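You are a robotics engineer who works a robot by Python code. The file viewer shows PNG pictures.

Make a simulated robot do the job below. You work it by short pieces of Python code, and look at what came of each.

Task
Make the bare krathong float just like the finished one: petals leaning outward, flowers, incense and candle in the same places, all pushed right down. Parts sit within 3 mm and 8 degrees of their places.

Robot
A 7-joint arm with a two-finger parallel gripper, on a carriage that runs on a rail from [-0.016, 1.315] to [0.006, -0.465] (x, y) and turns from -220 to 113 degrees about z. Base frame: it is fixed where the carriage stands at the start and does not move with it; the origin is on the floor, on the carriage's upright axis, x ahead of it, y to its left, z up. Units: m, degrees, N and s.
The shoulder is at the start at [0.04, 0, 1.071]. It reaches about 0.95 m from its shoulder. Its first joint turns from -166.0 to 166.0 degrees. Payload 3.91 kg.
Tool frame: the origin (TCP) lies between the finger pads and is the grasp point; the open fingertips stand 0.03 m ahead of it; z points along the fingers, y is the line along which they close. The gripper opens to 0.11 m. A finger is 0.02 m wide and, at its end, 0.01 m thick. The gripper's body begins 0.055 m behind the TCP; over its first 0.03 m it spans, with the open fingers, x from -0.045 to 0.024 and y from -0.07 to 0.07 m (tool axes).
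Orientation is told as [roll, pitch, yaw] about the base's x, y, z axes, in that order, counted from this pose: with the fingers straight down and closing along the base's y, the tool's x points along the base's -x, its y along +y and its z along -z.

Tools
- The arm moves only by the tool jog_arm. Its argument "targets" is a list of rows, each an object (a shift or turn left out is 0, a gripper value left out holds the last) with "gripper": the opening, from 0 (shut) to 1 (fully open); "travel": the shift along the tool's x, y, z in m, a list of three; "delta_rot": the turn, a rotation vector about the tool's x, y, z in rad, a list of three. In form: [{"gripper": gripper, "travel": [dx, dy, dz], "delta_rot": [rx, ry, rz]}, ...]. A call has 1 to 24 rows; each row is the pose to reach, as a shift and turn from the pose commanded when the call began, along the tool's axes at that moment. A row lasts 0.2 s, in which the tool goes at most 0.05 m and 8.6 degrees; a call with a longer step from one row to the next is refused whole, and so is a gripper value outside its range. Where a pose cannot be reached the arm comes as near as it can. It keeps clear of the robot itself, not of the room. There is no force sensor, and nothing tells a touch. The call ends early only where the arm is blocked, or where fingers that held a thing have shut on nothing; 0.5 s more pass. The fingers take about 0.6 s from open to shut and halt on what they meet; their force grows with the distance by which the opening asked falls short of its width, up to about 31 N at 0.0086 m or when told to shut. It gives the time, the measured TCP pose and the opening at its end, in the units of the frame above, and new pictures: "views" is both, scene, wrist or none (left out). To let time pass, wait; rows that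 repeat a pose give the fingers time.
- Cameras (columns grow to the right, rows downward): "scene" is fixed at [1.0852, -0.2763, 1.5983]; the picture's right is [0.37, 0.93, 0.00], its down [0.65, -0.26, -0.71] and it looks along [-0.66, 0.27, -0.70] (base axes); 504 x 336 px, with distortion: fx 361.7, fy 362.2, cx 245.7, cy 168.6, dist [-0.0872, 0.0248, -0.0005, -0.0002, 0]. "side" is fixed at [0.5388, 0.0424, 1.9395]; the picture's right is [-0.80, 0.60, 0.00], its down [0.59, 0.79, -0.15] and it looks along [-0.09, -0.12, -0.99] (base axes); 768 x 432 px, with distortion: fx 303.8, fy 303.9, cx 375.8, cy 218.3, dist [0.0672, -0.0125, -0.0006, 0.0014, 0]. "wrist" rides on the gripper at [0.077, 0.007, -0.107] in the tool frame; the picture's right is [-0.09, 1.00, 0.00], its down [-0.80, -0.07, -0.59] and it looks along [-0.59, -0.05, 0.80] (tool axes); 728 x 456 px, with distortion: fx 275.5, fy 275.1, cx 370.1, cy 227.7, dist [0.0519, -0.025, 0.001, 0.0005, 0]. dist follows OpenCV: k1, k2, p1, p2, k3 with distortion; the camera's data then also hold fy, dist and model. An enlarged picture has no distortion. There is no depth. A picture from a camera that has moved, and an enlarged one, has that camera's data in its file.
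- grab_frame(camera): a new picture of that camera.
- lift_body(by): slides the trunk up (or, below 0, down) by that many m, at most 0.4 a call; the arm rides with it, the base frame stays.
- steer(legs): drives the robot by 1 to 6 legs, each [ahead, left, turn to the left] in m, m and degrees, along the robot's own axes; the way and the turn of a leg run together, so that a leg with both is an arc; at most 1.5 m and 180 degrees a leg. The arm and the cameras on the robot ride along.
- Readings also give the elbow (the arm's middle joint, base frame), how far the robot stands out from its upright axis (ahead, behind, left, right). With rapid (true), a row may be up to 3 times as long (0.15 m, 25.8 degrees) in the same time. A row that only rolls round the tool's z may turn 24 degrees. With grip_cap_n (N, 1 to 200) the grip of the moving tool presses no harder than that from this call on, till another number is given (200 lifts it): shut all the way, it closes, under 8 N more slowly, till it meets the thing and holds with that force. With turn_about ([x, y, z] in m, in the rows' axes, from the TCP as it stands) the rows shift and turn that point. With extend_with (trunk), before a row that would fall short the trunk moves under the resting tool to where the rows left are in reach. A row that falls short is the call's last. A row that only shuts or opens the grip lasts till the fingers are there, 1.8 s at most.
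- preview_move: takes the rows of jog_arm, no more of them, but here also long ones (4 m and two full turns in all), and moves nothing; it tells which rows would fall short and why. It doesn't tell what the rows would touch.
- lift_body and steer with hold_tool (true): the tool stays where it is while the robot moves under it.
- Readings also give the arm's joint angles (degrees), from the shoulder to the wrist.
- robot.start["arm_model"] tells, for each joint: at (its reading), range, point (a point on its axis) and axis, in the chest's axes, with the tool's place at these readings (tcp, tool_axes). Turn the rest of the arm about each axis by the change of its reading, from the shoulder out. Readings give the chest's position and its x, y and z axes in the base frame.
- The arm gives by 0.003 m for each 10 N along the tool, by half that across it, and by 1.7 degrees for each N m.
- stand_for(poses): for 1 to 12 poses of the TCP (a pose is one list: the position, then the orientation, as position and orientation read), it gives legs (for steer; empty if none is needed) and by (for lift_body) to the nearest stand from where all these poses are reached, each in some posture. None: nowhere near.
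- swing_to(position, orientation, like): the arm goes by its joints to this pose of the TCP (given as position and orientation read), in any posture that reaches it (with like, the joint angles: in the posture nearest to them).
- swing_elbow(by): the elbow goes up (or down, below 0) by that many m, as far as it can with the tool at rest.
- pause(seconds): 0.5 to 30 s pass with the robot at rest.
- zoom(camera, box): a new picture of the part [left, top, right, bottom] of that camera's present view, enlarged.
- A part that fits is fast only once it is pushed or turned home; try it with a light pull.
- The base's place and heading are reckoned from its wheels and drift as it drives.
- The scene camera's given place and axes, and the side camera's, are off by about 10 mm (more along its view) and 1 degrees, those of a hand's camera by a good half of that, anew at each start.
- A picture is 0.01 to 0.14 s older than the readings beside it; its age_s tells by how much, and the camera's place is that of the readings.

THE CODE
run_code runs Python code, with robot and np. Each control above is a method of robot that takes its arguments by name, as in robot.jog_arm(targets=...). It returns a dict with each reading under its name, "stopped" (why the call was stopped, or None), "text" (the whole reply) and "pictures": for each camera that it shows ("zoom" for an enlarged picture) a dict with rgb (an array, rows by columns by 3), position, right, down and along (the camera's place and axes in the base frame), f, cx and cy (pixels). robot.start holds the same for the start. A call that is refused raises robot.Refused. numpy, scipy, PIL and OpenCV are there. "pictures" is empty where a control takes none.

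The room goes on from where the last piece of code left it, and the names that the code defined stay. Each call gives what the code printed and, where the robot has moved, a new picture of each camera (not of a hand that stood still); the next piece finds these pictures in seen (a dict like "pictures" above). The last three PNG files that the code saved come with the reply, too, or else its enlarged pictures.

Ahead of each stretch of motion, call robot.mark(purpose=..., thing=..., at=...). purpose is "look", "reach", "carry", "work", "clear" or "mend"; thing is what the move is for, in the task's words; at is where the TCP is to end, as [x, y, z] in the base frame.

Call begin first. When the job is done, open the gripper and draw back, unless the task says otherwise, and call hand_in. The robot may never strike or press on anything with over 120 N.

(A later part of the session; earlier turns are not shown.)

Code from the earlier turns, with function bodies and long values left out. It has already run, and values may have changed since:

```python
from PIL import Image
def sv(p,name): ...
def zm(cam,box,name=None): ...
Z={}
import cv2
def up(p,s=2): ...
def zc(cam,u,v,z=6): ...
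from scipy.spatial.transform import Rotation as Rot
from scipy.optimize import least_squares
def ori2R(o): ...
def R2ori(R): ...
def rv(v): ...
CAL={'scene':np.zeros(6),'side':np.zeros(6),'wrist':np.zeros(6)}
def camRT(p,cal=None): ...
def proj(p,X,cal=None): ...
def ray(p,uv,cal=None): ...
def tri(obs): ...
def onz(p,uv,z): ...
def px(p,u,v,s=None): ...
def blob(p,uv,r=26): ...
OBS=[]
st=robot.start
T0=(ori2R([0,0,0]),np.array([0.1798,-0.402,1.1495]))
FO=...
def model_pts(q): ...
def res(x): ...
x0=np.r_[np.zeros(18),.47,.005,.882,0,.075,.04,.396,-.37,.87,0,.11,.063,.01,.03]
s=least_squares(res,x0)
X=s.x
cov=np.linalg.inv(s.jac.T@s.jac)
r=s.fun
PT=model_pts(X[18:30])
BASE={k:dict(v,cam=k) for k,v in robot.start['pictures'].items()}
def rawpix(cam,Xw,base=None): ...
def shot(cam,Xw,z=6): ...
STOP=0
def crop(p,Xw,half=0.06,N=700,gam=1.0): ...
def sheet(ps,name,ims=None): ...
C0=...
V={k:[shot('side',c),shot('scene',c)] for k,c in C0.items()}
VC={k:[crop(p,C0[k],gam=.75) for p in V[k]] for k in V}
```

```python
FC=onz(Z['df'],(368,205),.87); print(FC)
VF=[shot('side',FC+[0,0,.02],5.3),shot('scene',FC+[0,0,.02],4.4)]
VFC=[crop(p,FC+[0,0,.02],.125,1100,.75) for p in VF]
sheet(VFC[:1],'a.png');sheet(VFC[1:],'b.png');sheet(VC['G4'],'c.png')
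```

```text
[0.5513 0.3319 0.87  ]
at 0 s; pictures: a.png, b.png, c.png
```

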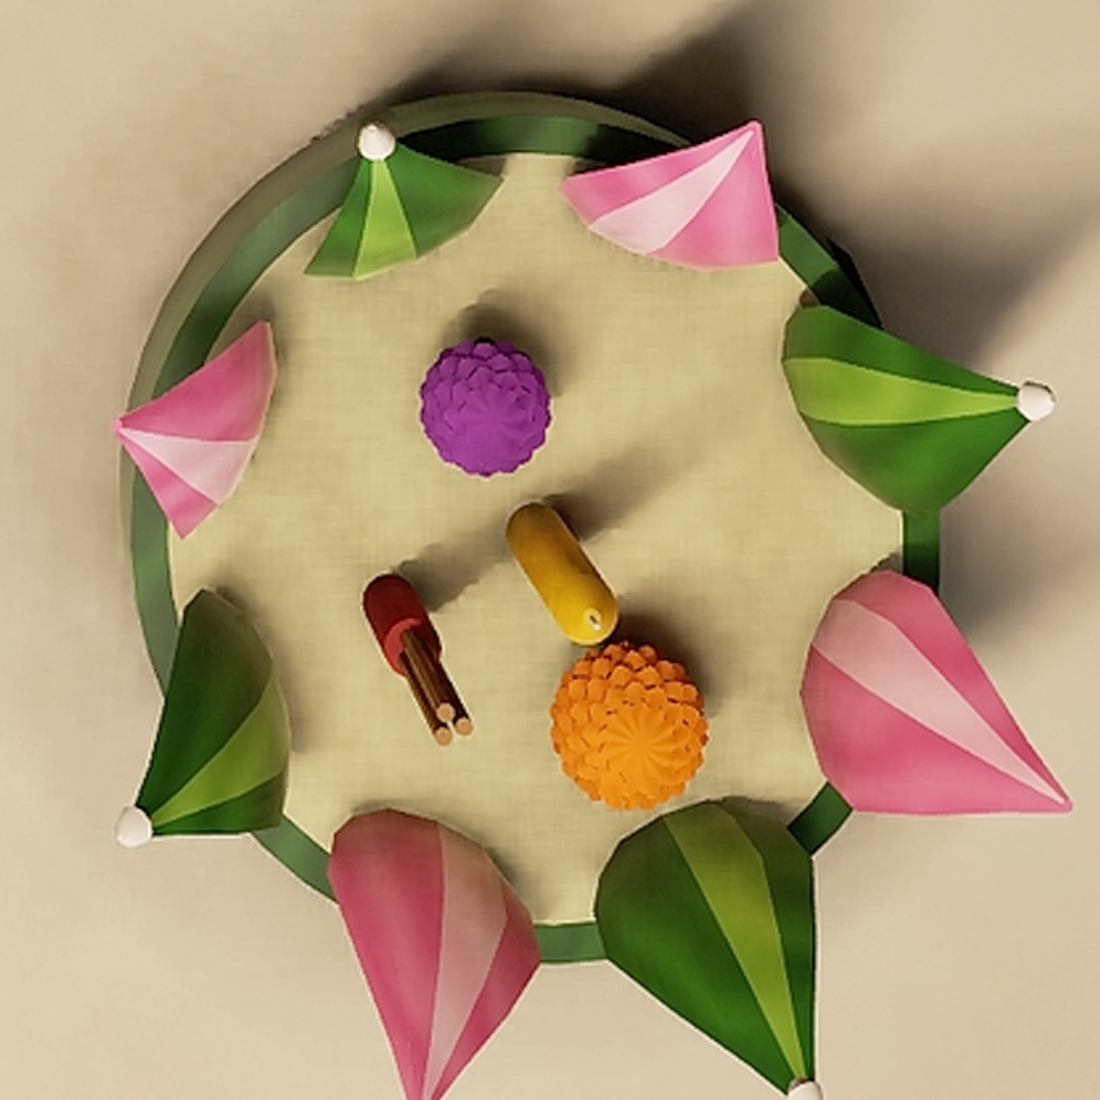

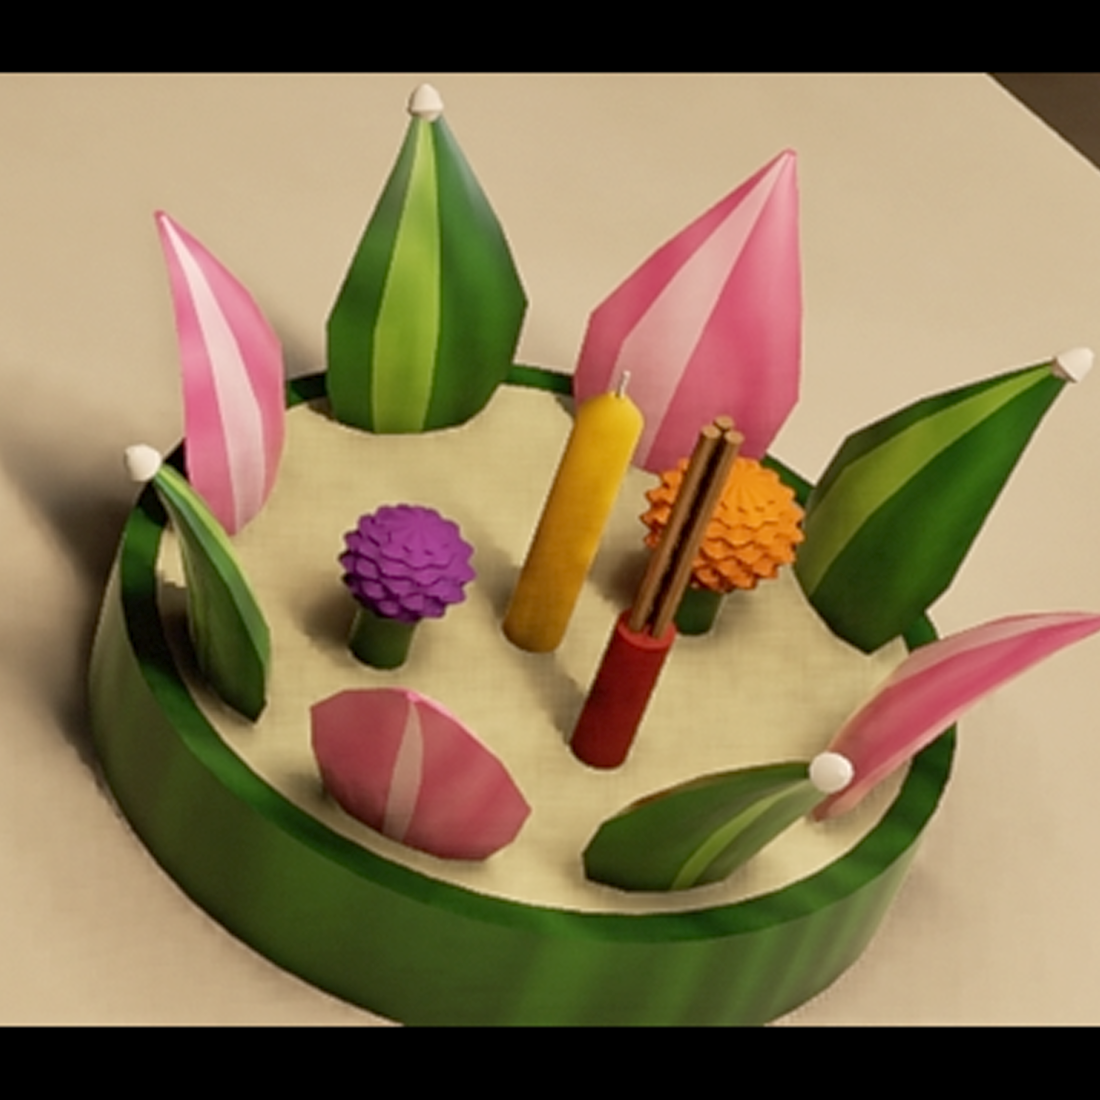

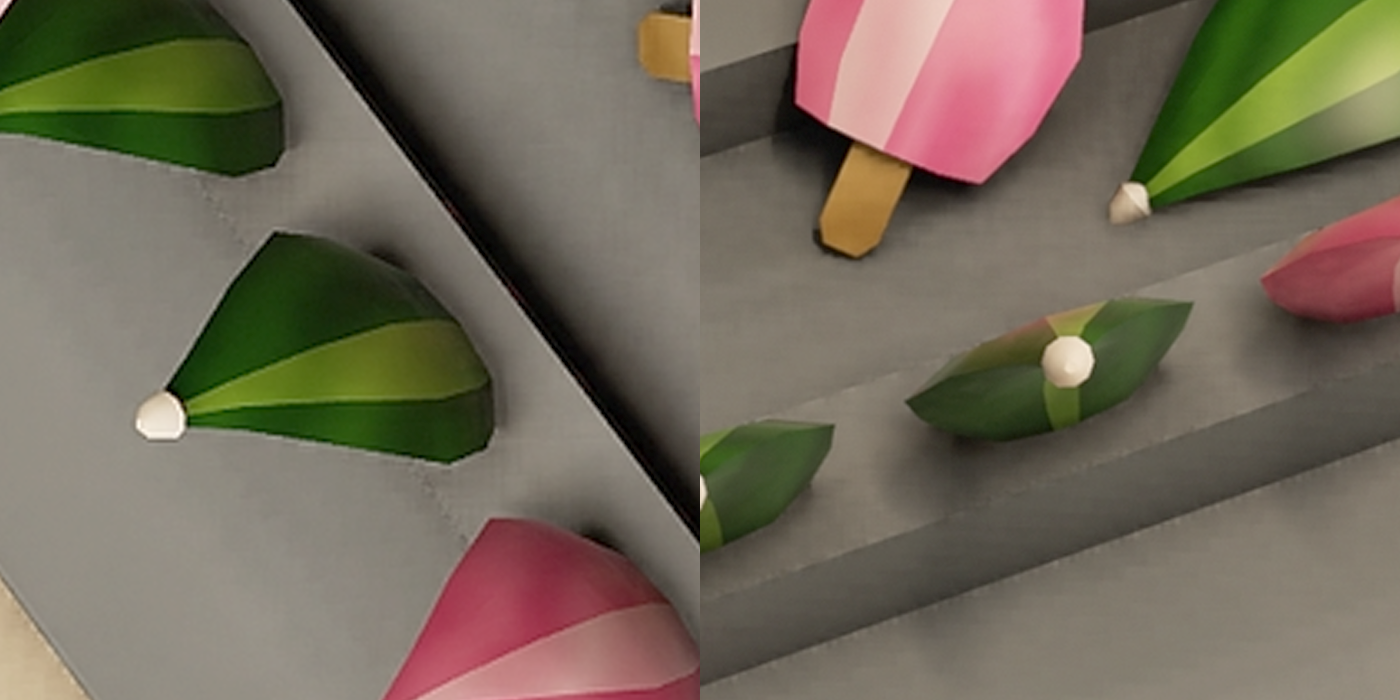

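```python
def parse(s):
    import re
    return {n:np.array([float(u),float(v)]) for n,u,v in re.findall(r'([a-z0-9+\-]+) \((\d+),(\d+)\)',s)}
PK={'P2':["b+ (192,239), m+ (249,208), w+ (324,205), tip (621,365), w- (329,505), m- (250,489), b- (196,453), sb1 (174,281), sb0 (168,346), sw1 (303,267), sm1 (224,268)","b+ (871,471), m+ (875,403), w+ (909,297), u+ (1000,214), tip (1176,102), u- (1196,290), w- (1187,421), m- (1133,509), b- (1077,561), sb1 (908,496), sb0 (969,525), sw1 (959,329), sm1 (922,421) ta+ (897,597), te+ (903,627), te- (939,642), ta- (964,625)"],
'G2':["b+ (418,524), m+ (344,512), w+ (253,470), u+ (178,355), w- (413,219), m- (480,276), b- (528,343), sb1 (442,495), sb0 (477,438), sw1 (286,424), sm1 (370,472); ta+ (543,514), te+ (574,513), te- (593,480), ta- (579,453); bead (110,196)","b+ (1236,367), m+ (1203,422), w+ (1137,480), u+ (995,524), w- (946,271), sb1 (1217,321), sb0 (1178,269), sw1 (1110,414), ta+ (1268,276), te+ (1271,255), te- (1249,227), ta- (1226,229); bead (806,562)"],
'G1':["b- (187,266), m- (255,239), w- (352,217), w+ (364,482), m+ (262,481), b+ (196,458), ob- (190,333), ob+ (191,359); to- (84,324), toe- (59,337), toe+ (60,373), to+ (85,389). bead (613,279)","b- (865,520), m- (876,460), w- (911,374), w+ (1176,400), m+ (1116,481), b+ (1061,533), ob- (941,497), ob+ (967,498), to- (873,583), toe- (868,608), toe+ (906,612), to+ (935,589). bead (1129,100) te- (872,624) te+ (909,627)"],
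'P1':["b+ (294,169), m+ (364,181), w+ (441,223), u+ (512,337), tip (596,528), w- (263,462), m- (192,400), b- (159,340), sb1 (254,191), sb0 (210,238), sw1 (395,257), sm1 (320,211), ta+ (168,180), te+ (141,183), te- (119,214), ta- (127,236)","b+ (848,388), w+ (969,266), tip (1310,255), w- (1122,450), m- (1024,499), b- (953,522), sb1 (853,400), sb0 (884,438), sw1 (984,287), sm1 (903,343), ta+ (797,494), te+ (784,523), te- (804,548), ta- (835,535)"],
'P3':["b+ (273,164), m+ (335,184), w+ (408,227), w- (287,468), m- (215,399), b- (181,333), sb1 (233,201), sb0 (198,251), sw1 (358,273), ta+ (181,166), te+ (160,161), te- (143,194), ta- (152,222)","b+ (834,371), m+ (884,301), w+ (970,235), u+ (1095,207), tip (1302,199), u- (1203,371), w- (1124,496), m- (1026,545), b- (947,563), sb1 (847,412), sb0 (880,472), sw1 (991,288), sm1 (904,349), ta+ (779,492), te+ (763,526), te- (783,561), ta- (814,561)"],
'P4':["tip (164,430), w- (275,230), w+ (450,463), m+ (485,445), sw1 (445,398), sm1 (484,376)","tip (1090,352), w+ (1190,302), w- (908,402)"],
'G4':["w- (276,232), w+ (451,464), m+ (487,447), sw1 (447,398), bead (161,416)","w+ (1194,303), w- (905,403), bead (1068,362)"]}
PO={k:[(n,VC[k][i],uv-[700*i,0]) for i in (0,1) for n,uv in parse(PK[k][i]).items()] for k in PK}
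M0={'b':[0,17,0],'m':[1,22,12],'w':[5,24,28],'u':[12,16,48],'tip':[30,0,72],'bead':[31,0,74],'sb1':[-5,10,0],'sb0':[-6,0,0],'sm1':[-5,12,12],'sw1':[-2,14,28],'ta':[-2,6,-18],'te':[-1,3,-22],'ob':[6,2,0]}
keys=list(M0)
def mp(M,n):
    if n in M: return np.array(M[n],float)
    s=1 if n[-1]=='+' else -1; b=n[:-1]
    if b=='to': return np.array(M['ta'])*[-1,s,1]
    if b=='toe': return np.array(M['te'])*[-1,s,1]
    return np.array(M[b])*[1,s,1]
def kabsch(A,B):
    a,b=A.mean(0),B.mean(0);R=Rot.align_vectors(B-b,A-a)[0].as_matrix();return R,b-R@a
x0=[np.array(M0[k])/1000 for k in keys]; ks=list(PO)
Mm={k:np.array(v)/1000 for k,v in M0.items()}
for k in ks:
    ns=[n for n in {o[0] for o in PO[k]} if sum(o[0]==n for o in PO[k])==2]
    R,t=kabsch(np.array([mp(Mm,n) for n in ns]),np.array([tri([(p,uv) for m,p,uv in PO[k] if m==n])[0] for n in ns]))
    x0+= [Rot.from_matrix(R).as_rotvec(),t]
x0=np.concatenate(x0); nk=3*len(keys)
def resP(x):
    M={k:x[3*i:3*i+3] for i,k in enumerate(keys)}; r=[]
    for j,k in enumerate(ks):
        R=rv(x[nk+6*j:nk+6*j+3]);t=x[nk+6*j+3:nk+6*j+6]
        for n,p,uv in PO[k]: r.append((proj(p,R@mp(M,n)+t)-uv)/2)
    r.append(np.array([M['b'][2],M['sb1'][2],M['sb0'][2],M['ob'][2],M['tip'][1],M['bead'][1]])/1e-4)
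    for k in ('P4','G4'):
        j=ks.index(k); r.append(x[nk+6*j:nk+6*j+2]/.01)
    return np.concatenate(r)
s=least_squares(resP,x0,loss='soft_l1'); x=s.x; print(np.sqrt((s.fun**2).mean()),abs(s.fun).max())
PM={k:x[3*i:3*i+3] for i,k in enumerate(keys)}
for k in keys: print(k,(PM[k]*1000).round(1))
POSE={}
for j,k in enumerate(ks):
    POSE[k]=(rv(x[nk+6*j:nk+6*j+3]),x[nk+6*j+3:nk+6*j+6]); R,t=POSE[k]
    print(k,t,'x',R[:,0],'y',R[:,1],'z',R[:,2]); print('    w+',R@mp(PM,'w+')+t,'w-',R@mp(PM,'w-')+t,'tip',R@PM['tip']+t,'tab',R@[0,0,PM['te'][2]]+t)
print(PT['r3d'],PT['r3c'])
# slot size, rack corners, board, table
p=VC['G2'][0]; c=[onz(p,uv,PT['r2d'][2]) for uv in [(464,121),(486,103),(530,161),(508,178)]]; print('slot',[np.linalg.norm(c[i]-c[i-1]) for i in range(4)])
p=Z['sb']; c=[onz(p,px(p,*uv),PT['c'][2]) for uv in [(899,711),(969,689),(980,709),(909,732)]]; print('fslot',[np.linalg.norm(c[i]-c[i-1]) for i in range(4)])
print('rack2 corners',onz(VC['G2'][0],(529,334),.8609),onz(VC['G2'][0],(675,222),.8609),onz(VC['G1'][0],(527,385),.8609),onz(VC['G1'][0],(374,494),.8609))
print('rack3 foot',tri([(VC['P4'][0],(477,535)),(VC['P4'][1],(539,493))]))
print('board corner',tri([(Z['d2'],px(Z['d2'],0,187)),(Z['sp'],(173,329))]))
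print('table corner',tri([(Z['dg'],px(Z['dg'],269,690)),(Z['wl'],px(Z['wl'],738,27))]))
```

```text
1.1555226697540957 5.253751149548009
b [ 0.8 18.7 -0. ]
m [ 3.6 23.7 11.3]
w [ 8.8 25.7 27.3]
u [19.7 17.3 45.6]
tip [39.   0.  69.8]
bead [38.2 -0.  68.1]
sb1 [-3.6 11.4  0. ]
sb0 [-5.  -0.1  0.1]
sm1 [-2.5 14.4 12.6]
sw1 [ 2.9 15.6 27.8]
ta [ -1.8   6.1 -17.1]
te [ -1.7   3.4 -21.8]
ob [ 6.8  2.5 -0. ]
P2 [ 0.5421 -0.2539  0.8514] x [-0.7002  0.2718 -0.6602] y [-0.5828 -0.7517  0.3086] z [-0.4124  0.6009  0.6847]
    w+ [ 0.5097 -0.2545  0.8722] w- [ 0.5397 -0.2158  0.8564] tip [ 0.486  -0.2014  0.8734] tab [ 0.5511 -0.267   0.8365]
G2 [ 0.5356 -0.1412  0.8452] x [-0.017  -0.4172 -0.9086] y [ 0.9223  0.3443 -0.1754] z [ 0.386  -0.8411  0.379 ]
    w+ [ 0.5697 -0.159   0.843 ] w- [ 0.5223 -0.1767  0.852 ] tip [ 0.5619 -0.2162  0.8362] tab [ 0.5272 -0.1229  0.8369]
G1 [ 0.5326 -0.4464  0.8303] x [-0.3388  0.0404  0.94  ] y [0.5099 0.8475 0.1474] z [-0.7907  0.5292 -0.3078]
    w+ [ 0.5212 -0.4098  0.834 ] w- [ 0.495  -0.4534  0.8264] tip [ 0.4642 -0.4079  0.8456] tab [ 0.5498 -0.4579  0.837 ]
P1 [ 0.452  -0.2938  0.8446] x [-0.115   0.3718 -0.9212] y [-0.9548 -0.2972 -0.0007] z [-0.274   0.8795  0.3891]
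    w+ [ 0.419  -0.2742  0.847 ] w- [ 0.468  -0.2589  0.8471] tip [ 0.4284 -0.2179  0.8358] tab [ 0.458  -0.313   0.8361]
P3 [ 0.6598 -0.391   0.8452] x [-0.5206  0.2309 -0.8219] y [-0.8467 -0.2629  0.4625] z [-0.1093  0.9368  0.3324]
    w+ [ 0.6305 -0.3701  0.8589] w- [ 0.674  -0.3566  0.8352] tip [ 0.6319 -0.3166  0.8363] tab [ 0.6622 -0.4114  0.838 ]
P4 [ 0.6105 -0.1755  0.8606] x [ 0.9998  0.018  -0.0049] y [-0.0179  0.9998  0.0047] z [ 0.005  -0.0046  1.    ]
    w+ [ 0.619  -0.1497  0.888 ] w- [ 0.6199 -0.2011  0.8877] tip [ 0.6499 -0.1751  0.9302] tab [ 0.6104 -0.1754  0.8388]
G4 [ 0.6115 -0.2387  0.8603] x [ 0.9999  0.0147 -0.0018] y [-0.0147  0.9999  0.0019] z [ 0.0019 -0.0019  1.    ]
    w+ [ 0.6199 -0.213   0.8876] w- [ 0.6207 -0.2644  0.8875] tip [ 0.6506 -0.2383  0.93  ] tab [ 0.6114 -0.2387  0.8385]
[ 0.6113 -0.1757  0.8609] [ 0.6121 -0.2388  0.8609]
slot [np.float64(0.012480710066373715), np.float64(0.004847420214709833), np.float64(0.012625177725908009), np.float64(0.00473296671611132)]
fslot [np.float64(0.004679387964298108), np.float64(0.012611456958943), np.float64(0.004555937430387755), np.float64(0.012809587996892496)]
rack2 corners [ 0.5181 -0.1468  0.8609] [ 0.4868 -0.1474  0.8609] [ 0.4895 -0.396   0.8609] [ 0.5209 -0.3959  0.8609]
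rack3 foot (array([ 0.627 , -0.1458,  0.8362]), np.float64(3.2748796573697194e-05))
board corner (array([ 0.7   , -0.4061,  0.8358]), np.float64(0.0005574385229143742))
table corner (array([ 0.2877, -0.612 ,  0.8231]), np.float64(3.797150945597275e-05))
at 0 s; pictures: none, as the robot has not moved
```

```python
sheet(VC['OR'],'a.png');sheet(VC['PU'],'b.png')
Image.fromarray(np.vstack([np.hstack([p['rgb'] for p in VC['CA']]),np.hstack([p['rgb'] for p in VC['IN']])])).save('c.png')
# finger profile from wrist pictures: points on plane tool x=+0.0095
def on_tool(p,uv,T,ax,val):
    t,d=ray(p,uv); R,o=T; t=R.T@(t-o); d=R.T@d; return t+d*(val-t[ax])/d[ax]
for uv in [(894,140),(845,141),(785,150),(740,190),(680,275),(635,357),(590,378),(527,391),(440,510),(390,590),(320,675),(150,900)]:
    print((on_tool(Z['wl'],px(Z['wl'],*uv),T0,0,.0095)*1000).round(1))
```

```text
[  9.5 -55.1  29.9]
[  9.5 -58.6  30.3]
[  9.5 -62.7  29.7]
[  9.5 -64.   24.4]
[  9.5 -64.1  13.6]
[  9.5 -63.4   4.2]
[  9.5 -65.4   2.3]
[  9.5 -68.8   1.4]
[  9.5 -68.8 -10. ]
[  9.5 -68.4 -16.8]
[  9.5 -68.8 -23.3]
[  9.5 -69.1 -38.1]
at 0 s; pictures: a.png, b.png, c.png
```

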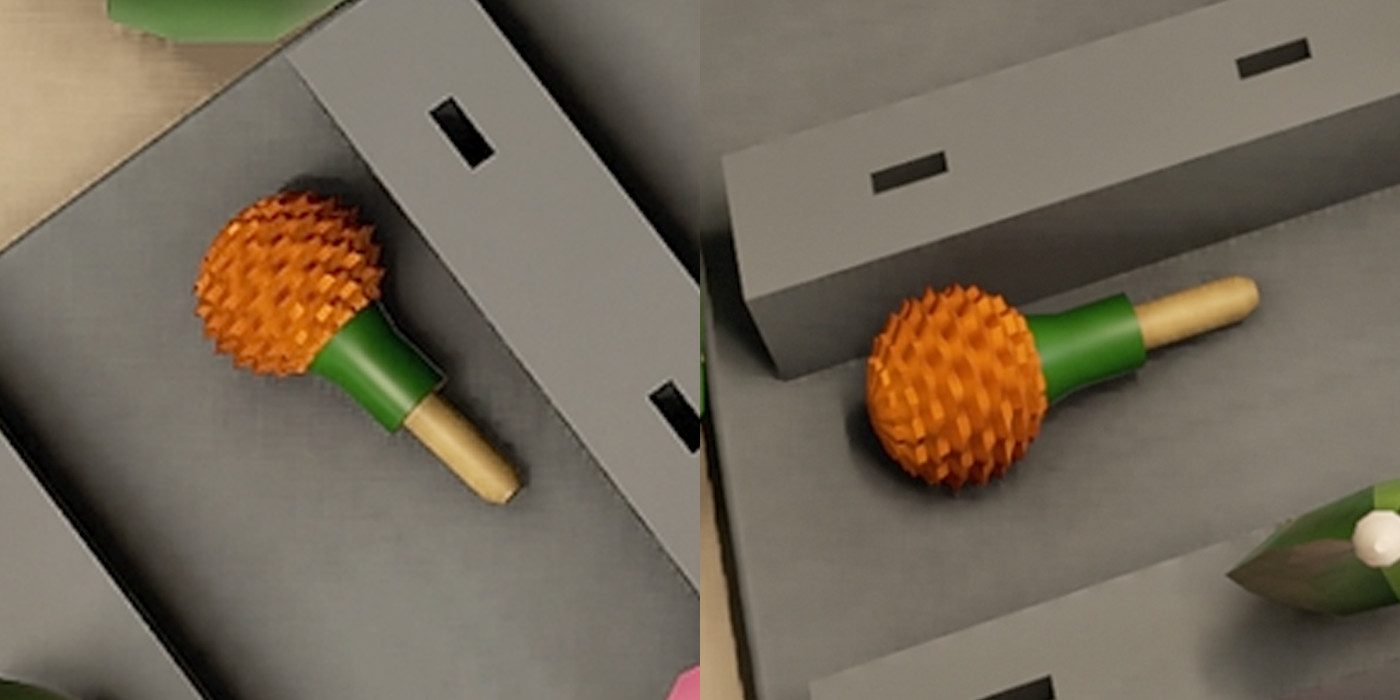

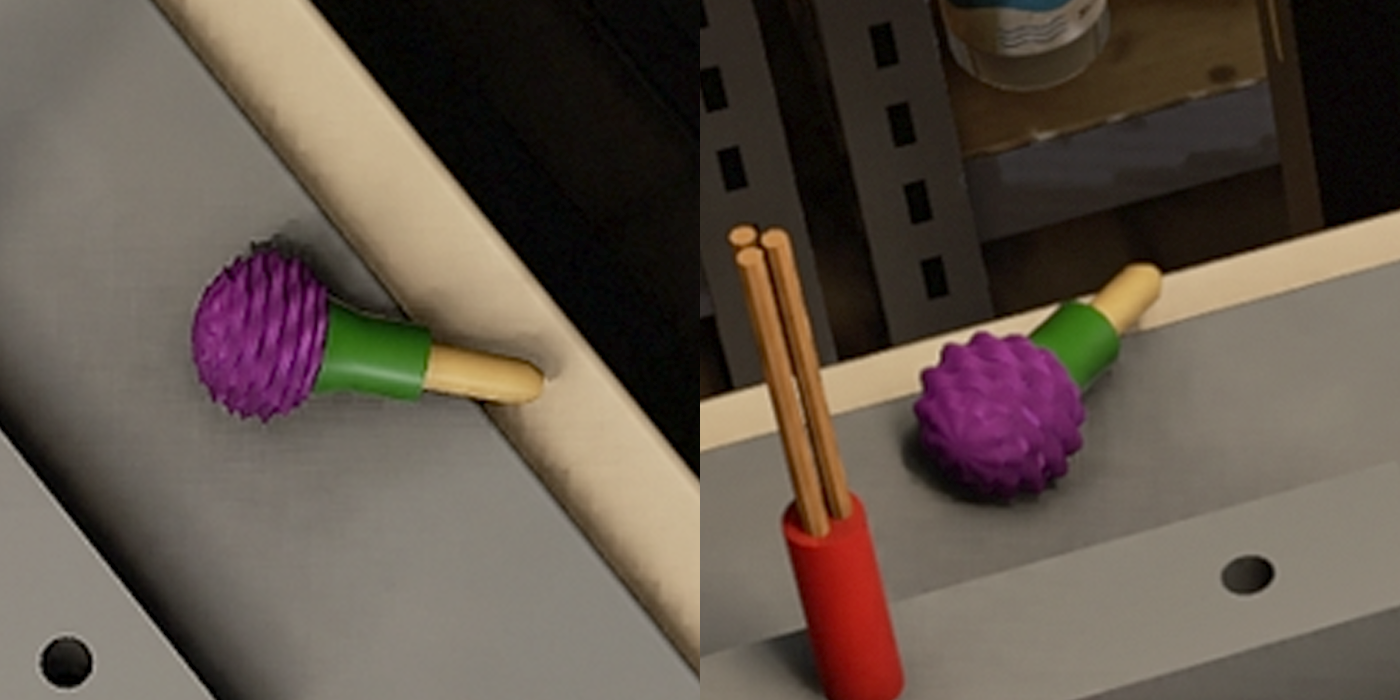

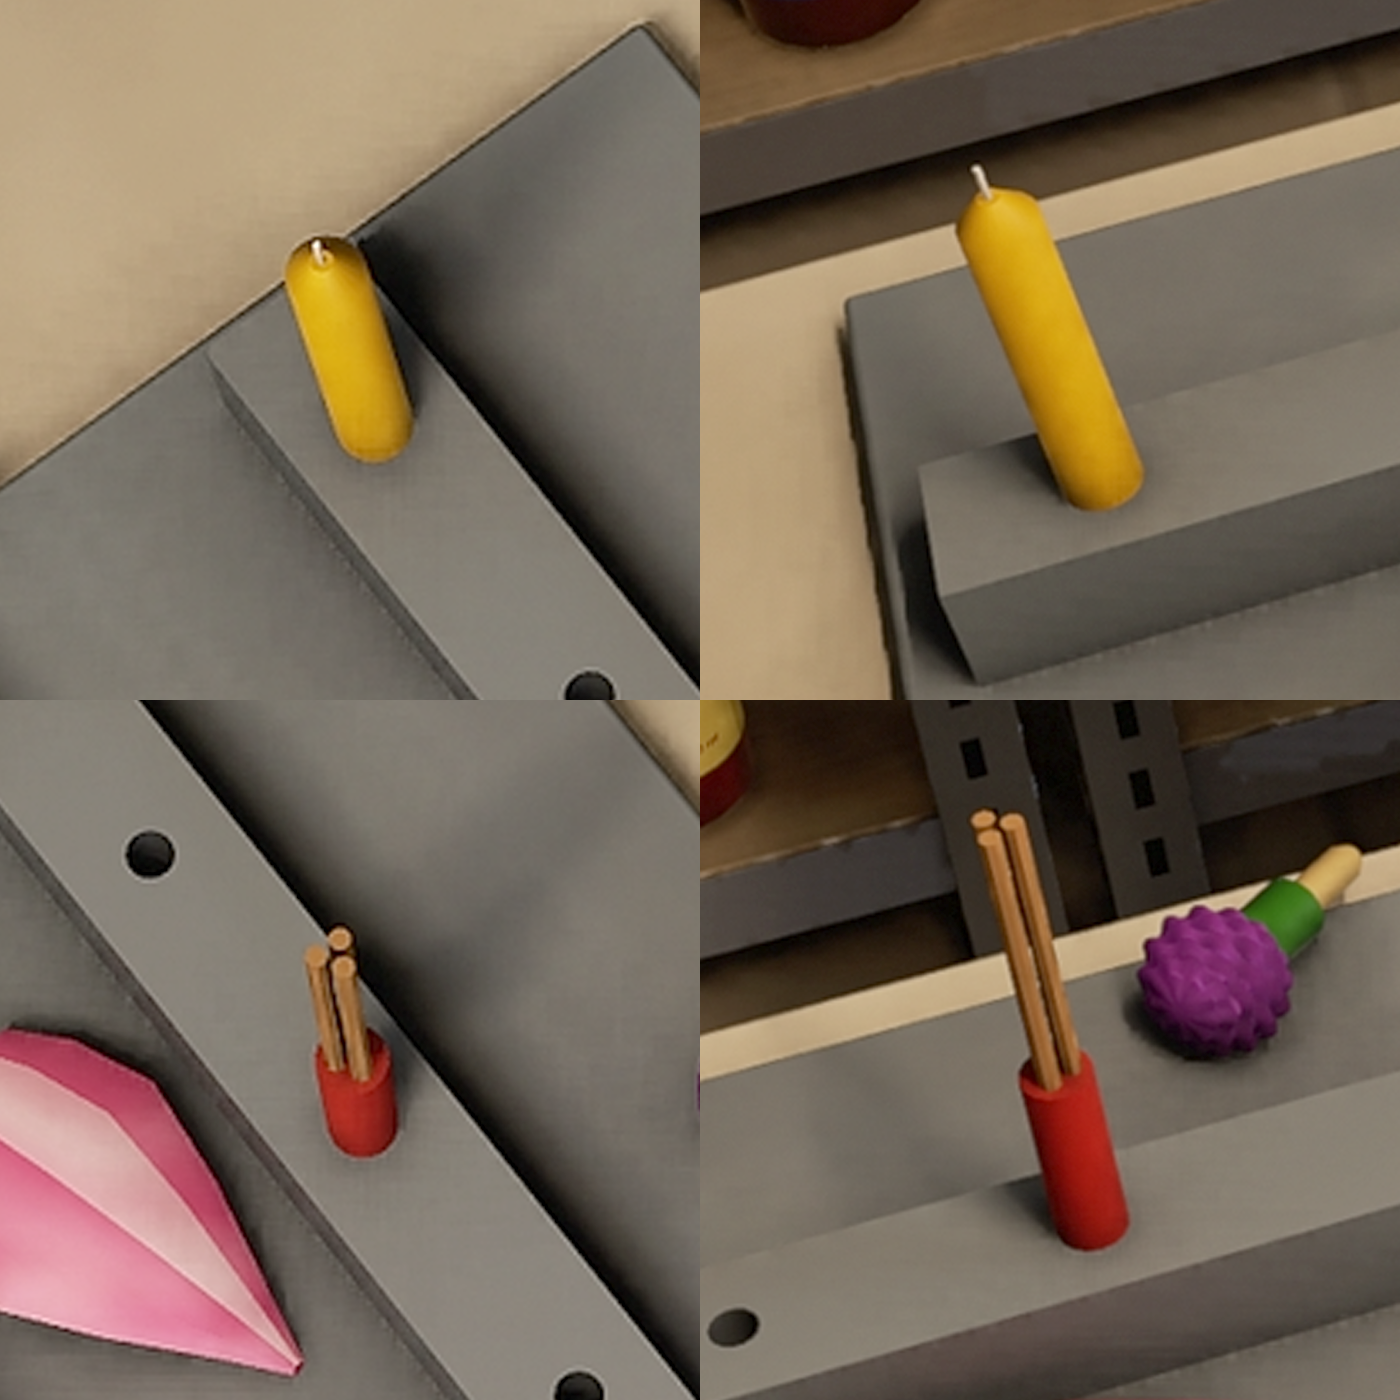

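```python
def T2(k,a,b,dv=0): return tri([(VC[k][0],(a[0],a[1]-dv)),(VC[k][1],(b[0]-700,b[1]-dv))])
def unit(v): v=np.array(v,float); return v/np.linalg.norm(v)
def frame_z(z,xh=(0,0,-1)):
    z=unit(z); x=np.array(xh,float); x=unit(x-z*(x@z)); return np.array([x,np.cross(z,x),z]).T
for k,h,b,t in (('OR',((290,283),(957,388)),((419,402),(1131,331)),((512,493),(1254,294))),('PU',((261,333),(1000,415)),((425,363),(1091,330)),((541,385),(1150,276)))):
    H,B,Tt=T2(k,*h),T2(k,*b),T2(k,*t); print(k,H,B,Tt,np.linalg.norm(H[0]-B[0]),np.linalg.norm(Tt[0]-B[0]),unit(H[0]-Tt[0]))
    z=unit(H[0]-Tt[0]); POSE[k]=(frame_z(z),Tt[0]+z*.0218)
print('candle',T2('CA',(317,246),(977,170)),T2('CA',(322,260),(987,198)),PT['r1a'])
print('inc',T2('IN',(333,953),(995,826),700),T2('IN',(352,1063),(1057,1075),700),PT['r1c'])
POSE['G3']=(POSE['G4'][0],PT['r3b']+[-.0006,0,-.0003]); POSE['CA']=(np.eye(3),PT['r1a'].copy()); POSE['IN']=(np.eye(3),PT['r1c'].copy())
print('board',onz(Z['d3'],px(Z['d3'],1330,868),.836),onz(VC['CA'][1],(147,301),.836),onz(Z['db'],px(Z['db'],1495,463),.836))
# petal mesh
RINGS=np.array([[.8,18.7,0,5.9],[3.6,23.7,11.3,7.3],[8.8,25.7,27.3,7.8],[19.7,17.3,45.6,5.3],[39,1.2,69.8,.6]])/1000
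def ring(i,n=11):
    x,w,z,h=RINGS[i]; s=np.linspace(-1,1,n)
    return np.r_[np.c_[x-h*(1-s*s),w*s,z+0*s],np.c_[x+h*(1-s*s),w*s,z+0*s][-2:0:-1]]
def petal_cloud():
    P=[ring(i,21)*(1-a)+ring(i+1,21)*a for i in range(4) for a in np.linspace(0,1,9)]
    P+=[np.array([[sx*.002,y,z] for sx in(-1,1) for y in(-.006,0,.006)]) for z in np.linspace(-.0218,0,8)]
    return np.vstack(P)
PROF={'OR':[(-21.8,2.3),(-18.5,4),(0,4),(0,6.5),(12,6.5),(18,8),(22,13),(28,16),(33,16.5),(40,14),(45,8),(47,0)],
'PU':[(-21.8,2.3),(-18.5,4),(0,4),(0,6.5),(12,6.5),(18,8),(22,12),(28,14.5),(34,13),(39,7),(41,0)],
'CA':[(-21.8,2.3),(-18.5,4),(0,4),(0,7.2),(60,7.2),(66,2),(72,.5)],'IN':[(-21.8,2.3),(-18.5,4),(0,4),(0,6.5),(35,6.5),(35,5),(92,5),(92,0)]}
def rev_cloud(pr):
    pr=np.array(pr)/1000;P=[]
    for a,b in zip(pr[:-1],pr[1:]):
        for s in np.linspace(0,1,2+int(np.linalg.norm(a-b)/.003)):
            z,r=a*(1-s)+b*s; an=np.linspace(0,2*np.pi,20,endpoint=False); P.append(np.c_[r*np.cos(an),r*np.sin(an),z+0*an])
    return np.vstack(P)
CLOUD={k:(rev_cloud(PROF[k]) if k in PROF else petal_cloud()) for k in POSE}
ZB,ZT=.836,.8232
def Rz(a): return rv([0,0,a])
TH=X[21]
def env_boxes():
    Rb=Rz(TH); dz=PT['r1a'][2]-.8609
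    B={'rack%d'%i:(Rb,(PT['r%db'%i]+PT['r%dc'%i])/2-[0,0,.0125],np.array([.0157,.1246,.0125])) for i in (1,2,3)}
    B['board']=(Rb,PT['r2a']+Rb@[0,.25,-.0313],np.array([.1945,.292,.0064]))
    B['table']=(Rb,np.array([.55,0,ZT+dz-.02]),np.array([.268,.62,.02]))
    return B
def sdbox(P,R,c,h):
    q=np.abs((P-c)@R)-h; return np.linalg.norm(np.maximum(q,0),axis=-1)+np.minimum(q.max(-1),0)
def grip_boxes(g):
    B={}
    def bx(x0,x1,y0,y1,z0,z1): 
        lo=np.array([x0,min(y0,y1),z0]);hi=np.array([x1,max(y0,y1),z1]); return (lo+hi)/2,(hi-lo)/2
    for s,n in ((1,'+'),(-1,'-')):
        B['tip'+n]=bx(-.0097,.0097,s*g/2,s*(g/2+.0095),.003,.030)
        B['fin'+n]=bx(-.0105,.0105,s*g/2,s*(g/2+.0145),-.07,.003)
    B['body']=bx(-.024,.024,-.063,.063,-.11,-.055); B['box']=bx(-.046,-.024,-.02,.02,-.115,-.06)
    B['cam']=bx(.024,.092,-.015,.029,-.125,-.092); B['wrist']=bx(-.045,.045,-.045,.045,-.25,-.11)
    return B
def box_pts(c,h,d=.004):
    ax=[np.linspace(-a,a,max(2,min(14,int(2*a/d)+1))) for a in h]; G=np.stack(np.meshgrid(*ax,indexing='ij'),-1).reshape(-1,3)
    return G[(np.abs(np.abs(G)-h)<1e-9).any(1)]+c
def clear(R,t,g,poses=None,skip=(),n=3,own=None):
    poses=POSE if poses is None else poses; out=[]; GB=grip_boxes(g); EB=env_boxes()
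    for b,(c,h) in GB.items():
        W=box_pts(c,h)@R.T+t
        for e,bb in EB.items(): out.append((sdbox(W,*bb).min(),b,e))
        q=np.c_[np.linalg.norm(W[:,:2]-PT['c'][:2],axis=1)-.0945,W[:,2]-PT['c'][2]]
        out.append(((np.linalg.norm(np.maximum(q,0),axis=1)+np.minimum(q.max(1),0)).min(),b,'float'))
    for k,(Rk,tk) in poses.items():
        if k in skip or np.linalg.norm(tk-t)>.35: continue
        L=(CLOUD[k]@Rk.T+tk-t)@R
        for b,(c,h) in GB.items():
            if k==own and b[:3] in('tip','fin'): continue
            out.append((sdbox(L,np.eye(3),c,h).min(),b,k))
    out.sort(); return [(round(float(d)*1000,1),b,e) for d,b,e in out[:n]]
AM=robot.start['arm_model']; AT=np.array(AM['at']); AP=np.array(AM['point']); AA=np.array([unit(a) for a in AM['axis']]); RNG=np.array(AM['range'])
CHEST=np.array([0,0,1.0716])
def fk(q,full=False):
    R=np.eye(3);t=CHEST.copy();ps=[];ax=[]
    for i in range(7):
        ps.append(R@AP[i]+t); ax.append(R@AA[i])
        Ri=rv(AA[i]*np.radians(q[i]-AT[i])); t=t+R@(AP[i]-Ri@AP[i]); R=R@Ri
    o=(R@np.array(AM['tool_axes']).T,R@np.array(AM['tcp'])+t)
    return o+(np.array(ps),np.array(ax)) if full else o
def ik(R,t,q0,it=60):
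    q=np.array(q0,float)
    for _ in range(it):
        Rc,tc,ps,ax=fk(q,True); e=np.r_[t-tc,.3*Rot.from_matrix(R@Rc.T).as_rotvec()]
        if np.linalg.norm(e)<1e-5: break
        J=np.vstack([np.cross(ax,tc-ps).T,.3*ax.T]); 
        for _2 in range(2):
            dq=np.degrees(J.T@np.linalg.solve(J@J.T+1e-4*np.eye(6),e))
            bad=((q<=RNG[:,0])&(dq<0))|((q>=RNG[:,1])&(dq>0))
            if not bad.any(): break
            J[:,bad]=0
        q=np.clip(q+dq*min(1,15/max(abs(dq).max(),1e-9)),RNG[:,0],RNG[:,1])
    return q,np.linalg.norm(e)
WAX=np.array([.0088,0,.0273])
def grasp_rel(tilt,sx,zc_=.022,pt=WAX,xo=0):
    # tool in part frame; tilt>0: hand leans to the inner (-x) side; sx=+1: camera on the inner side
    a=np.radians(tilt); z=np.array([np.sin(a),0,-np.cos(a)]); x=sx*np.array([-np.cos(a),0,-np.sin(a)])
    R=np.array([x,np.cross(z,x),z]).T; return R,np.array(pt)-z*zc_-x*xo
def mul(A,B): return A[0]@B[0],A[0]@B[1]+A[1]
def inv(A): return A[0].T,-A[0].T@A[1]
def slot(i): return Rz(TH+i*np.pi/4),PT['s%d'%i].copy()
for k in ['P1','P2','P3','G2','G1']:
    for tilt in ([15,30,45] if k!='G1' else [-45,-60,-75]):
        for sx in (1,-1):
            R,t=mul(POSE[k],grasp_rel(tilt,sx,.024)); print(k,tilt,sx,R[:,2].round(2),clear(R,t,.056,own=k,n=5))
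```

```text
OR (array([ 0.5438, -0.3664,  0.8496]), np.float64(8.699697533642392e-05)) (array([ 0.5384, -0.338 ,  0.8429]), np.float64(0.0003481691509141428)) (array([ 0.535 , -0.317 ,  0.8375]), np.float64(0.0002324193271176231)) 0.02974662413558627 0.02188200600220352 [ 0.1718 -0.9568  0.2346]
PU (array([ 0.3312, -0.2067,  0.8482]), np.float64(0.00034422607329533795)) (array([ 0.3106, -0.1868,  0.8422]), np.float64(0.00031311284818428154)) (array([ 0.2957, -0.173 ,  0.8366]), np.float64(4.570123946917925e-06)) 0.029239397459849187 0.021119033850998344 [ 0.7052 -0.6699  0.2322]
candle (array([ 0.3966, -0.3676,  0.9414]), np.float64(4.7389072590278586e-05)) (array([ 0.3964, -0.3679,  0.9345]), np.float64(3.18988567598326e-05)) [ 0.3967 -0.3677  0.8609]
inc (array([ 0.3951, -0.2415,  0.9596]), np.float64(9.394115124459546e-05)) (array([ 0.3953, -0.2412,  0.8997]), np.float64(0.00013131995408529029)) [ 0.3951 -0.2414  0.8609]
board [ 0.3045 -0.0517  0.836 ] [ 0.3115 -0.4099  0.836 ] [0.3031 0.1401 0.836 ]
P1 15 1 [ 0.23 -0.75 -0.61] [(-9.3, 'fin+', 'rack1'), (-9.0, 'tip+', 'rack1'), (-7.0, 'fin+', 'IN'), (-0.3, 'tip+', 'board'), (-0.3, 'tip-', 'board')]
P1 15 -1 [ 0.23 -0.75 -0.61] [(-9.3, 'fin-', 'rack1'), (-9.0, 'tip-', 'rack1'), (-7.0, 'fin-', 'IN'), (-0.3, 'tip-', 'board'), (-0.3, 'tip+', 'board')]
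P1 30 1 [ 0.18 -0.58 -0.8 ] [(-10.1, 'body', 'IN'), (-7.8, 'tip+', 'rack1'), (-6.8, 'fin+', 'IN'), (-3.5, 'fin+', 'rack1'), (0.4, 'tip+', 'board')]
P1 30 -1 [ 0.18 -0.58 -0.8 ] [(-10.1, 'body', 'IN'), (-7.8, 'tip-', 'rack1'), (-6.8, 'fin-', 'IN'), (-3.5, 'fin-', 'rack1'), (0.4, 'tip-', 'board')]
P1 45 1 [ 0.11 -0.36 -0.93] [(-23.4, 'body', 'IN'), (-6.9, 'tip+', 'rack1'), (-6.8, 'fin+', 'IN'), (1.6, 'fin+', 'rack1'), (1.8, 'tip+', 'board')]
P1 45 -1 [ 0.11 -0.36 -0.93] [(-23.4, 'body', 'IN'), (-6.9, 'tip-', 'rack1'), (-6.8, 'fin-', 'IN'), (1.6, 'fin-', 'rack1'), (1.8, 'tip-', 'board')]
P2 15 1 [ 0.22 -0.51 -0.83] [(2.6, 'tip+', 'rack2'), (5.9, 'tip-', 'G2'), (7.2, 'tip-', 'board'), (11.7, 'tip-', 'rack2'), (12.0, 'fin-', 'rack2')]
P2 15 -1 [ 0.22 -0.51 -0.83] [(2.6, 'tip-', 'rack2'), (5.9, 'tip+', 'G2'), (7.2, 'tip+', 'board'), (11.7, 'tip+', 'rack2'), (12.0, 'fin+', 'rack2')]
P2 30 1 [ 0.01 -0.38 -0.92] [(4.3, 'tip+', 'rack2'), (5.9, 'tip-', 'G2'), (8.9, 'tip-', 'board'), (14.2, 'tip-', 'rack2'), (17.9, 'fin-', 'G2')]
P2 30 -1 [ 0.01 -0.38 -0.92] [(4.3, 'tip-', 'rack2'), (5.9, 'tip+', 'G2'), (8.9, 'tip+', 'board'), (14.2, 'tip+', 'rack2'), (17.9, 'fin+', 'G2')]
P2 45 1 [-0.2  -0.23 -0.95] [(5.9, 'tip-', 'G2'), (6.1, 'tip+', 'rack2'), (10.8, 'tip-', 'board'), (13.3, 'tip-', 'rack2'), (21.7, 'fin-', 'G2')]
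P2 45 -1 [-0.2  -0.23 -0.95] [(5.9, 'tip+', 'G2'), (6.1, 'tip-', 'rack2'), (10.8, 'tip+', 'board'), (13.3, 'tip+', 'rack2'), (21.7, 'fin+', 'G2')]
P3 15 1 [-0.03 -0.85 -0.53] [(-18.8, 'body', 'G3'), (-17.0, 'wrist', 'G4'), (-15.5, 'wrist', 'P4'), (-10.9, 'box', 'G4'), (-8.8, 'tip+', 'rack3')]
P3 15 -1 [-0.03 -0.85 -0.53] [(-18.8, 'body', 'G3'), (-17.0, 'wrist', 'G4'), (-15.5, 'wrist', 'P4'), (-12.6, 'cam', 'G4'), (-12.4, 'cam', 'rack3')]
P3 30 1 [-0.17 -0.7  -0.7 ] [(-21.9, 'body', 'G3'), (-8.2, 'tip+', 'rack3'), (-6.6, 'wrist', 'G4'), (-6.4, 'tip-', 'board'), (-3.4, 'fin+', 'G3')]
P3 30 -1 [-0.17 -0.7  -0.7 ] [(-21.9, 'body', 'G3'), (-9.4, 'cam', 'G4'), (-8.2, 'tip-', 'rack3'), (-6.6, 'wrist', 'G4'), (-6.4, 'tip+', 'board')]
P3 45 1 [-0.29 -0.5  -0.82] [(-7.0, 'tip+', 'rack3'), (-6.3, 'tip-', 'board'), (-2.3, 'body', 'G3'), (-1.8, 'tip-', 'table'), (2.5, 'box', 'G3')]
P3 45 -1 [-0.29 -0.5  -0.82] [(-8.7, 'cam', 'G4'), (-7.0, 'tip-', 'rack3'), (-6.3, 'tip+', 'board'), (-2.3, 'body', 'G3'), (-1.8, 'tip+', 'table')]
G2 15 1 [-0.38  0.7  -0.6 ] [(-21.7, 'body', 'G4'), (-13.7, 'wrist', 'G3'), (-9.4, 'tip-', 'rack2'), (-6.2, 'tip+', 'board'), (-4.6, 'fin+', 'rack3')]
G2 15 -1 [-0.38  0.7  -0.6 ] [(-21.7, 'body', 'G4'), (-13.7, 'wrist', 'G3'), (-12.3, 'cam', 'rack3'), (-9.6, 'cam', 'G3'), (-9.4, 'tip+', 'rack2')]
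G2 30 1 [-0.34  0.52 -0.78] [(-9.2, 'tip-', 'rack2'), (-5.6, 'tip+', 'board'), (-5.3, 'body', 'P4'), (-2.0, 'body', 'G4'), (-1.9, 'fin+', 'rack3')]
G2 30 -1 [-0.34  0.52 -0.78] [(-9.2, 'tip+', 'rack2'), (-5.6, 'tip-', 'board'), (-5.3, 'body', 'P4'), (-3.3, 'cam', 'G3'), (-2.0, 'body', 'G4')]
G2 45 1 [-0.28  0.3  -0.91] [(-10.0, 'tip-', 'rack2'), (-4.2, 'body', 'P4'), (-4.2, 'tip+', 'board'), (0.0, 'fin+', 'rack3'), (6.4, 'tip+', 'rack3')]
G2 45 -1 [-0.28  0.3  -0.91] [(-10.0, 'tip+', 'rack2'), (-4.2, 'body', 'P4'), (-4.2, 'tip-', 'board'), (0.0, 'fin-', 'rack3'), (6.4, 'tip-', 'rack3')]
G1 -45 1 [ 0.8  -0.4  -0.45] [(-26.4, 'wrist', 'CA'), (-19.9, 'cam', 'table'), (-13.1, 'cam', 'CA'), (-12.2, 'cam', 'rack1'), (-11.9, 'fin+', 'rack2')]
G1 -45 -1 [ 0.8  -0.4  -0.45] [(-26.4, 'wrist', 'CA'), (-11.9, 'box', 'rack1'), (-11.9, 'fin-', 'rack2'), (-11.0, 'box', 'CA'), (-9.8, 'tip+', 'table')]
G1 -60 1 [ 0.69 -0.3  -0.66] [(-30.1, 'wrist', 'CA'), (-16.3, 'cam', 'CA'), (-12.0, 'cam', 'rack1'), (-11.4, 'fin+', 'rack2'), (-9.7, 'tip-', 'table')]
G1 -60 -1 [ 0.69 -0.3  -0.66] [(-30.1, 'wrist', 'CA'), (-11.4, 'fin-', 'rack2'), (-9.7, 'tip+', 'table'), (-9.1, 'box', 'CA'), (-6.5, 'tip-', 'rack2')]
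G1 -75 1 [ 0.53 -0.18 -0.83] [(-16.4, 'cam', 'CA'), (-9.5, 'fin+', 'rack2'), (-8.8, 'tip-', 'table'), (-6.0, 'tip+', 'board'), (-4.9, 'tip+', 'rack2')]
G1 -75 -1 [ 0.53 -0.18 -0.83] [(-9.5, 'fin-', 'rack2'), (-8.8, 'tip+', 'table'), (-6.0, 'tip-', 'board'), (-4.9, 'tip-', 'rack2'), (0.9, 'tip-', 'table')]
at 0 s; pictures: none, as the robot has not moved
```

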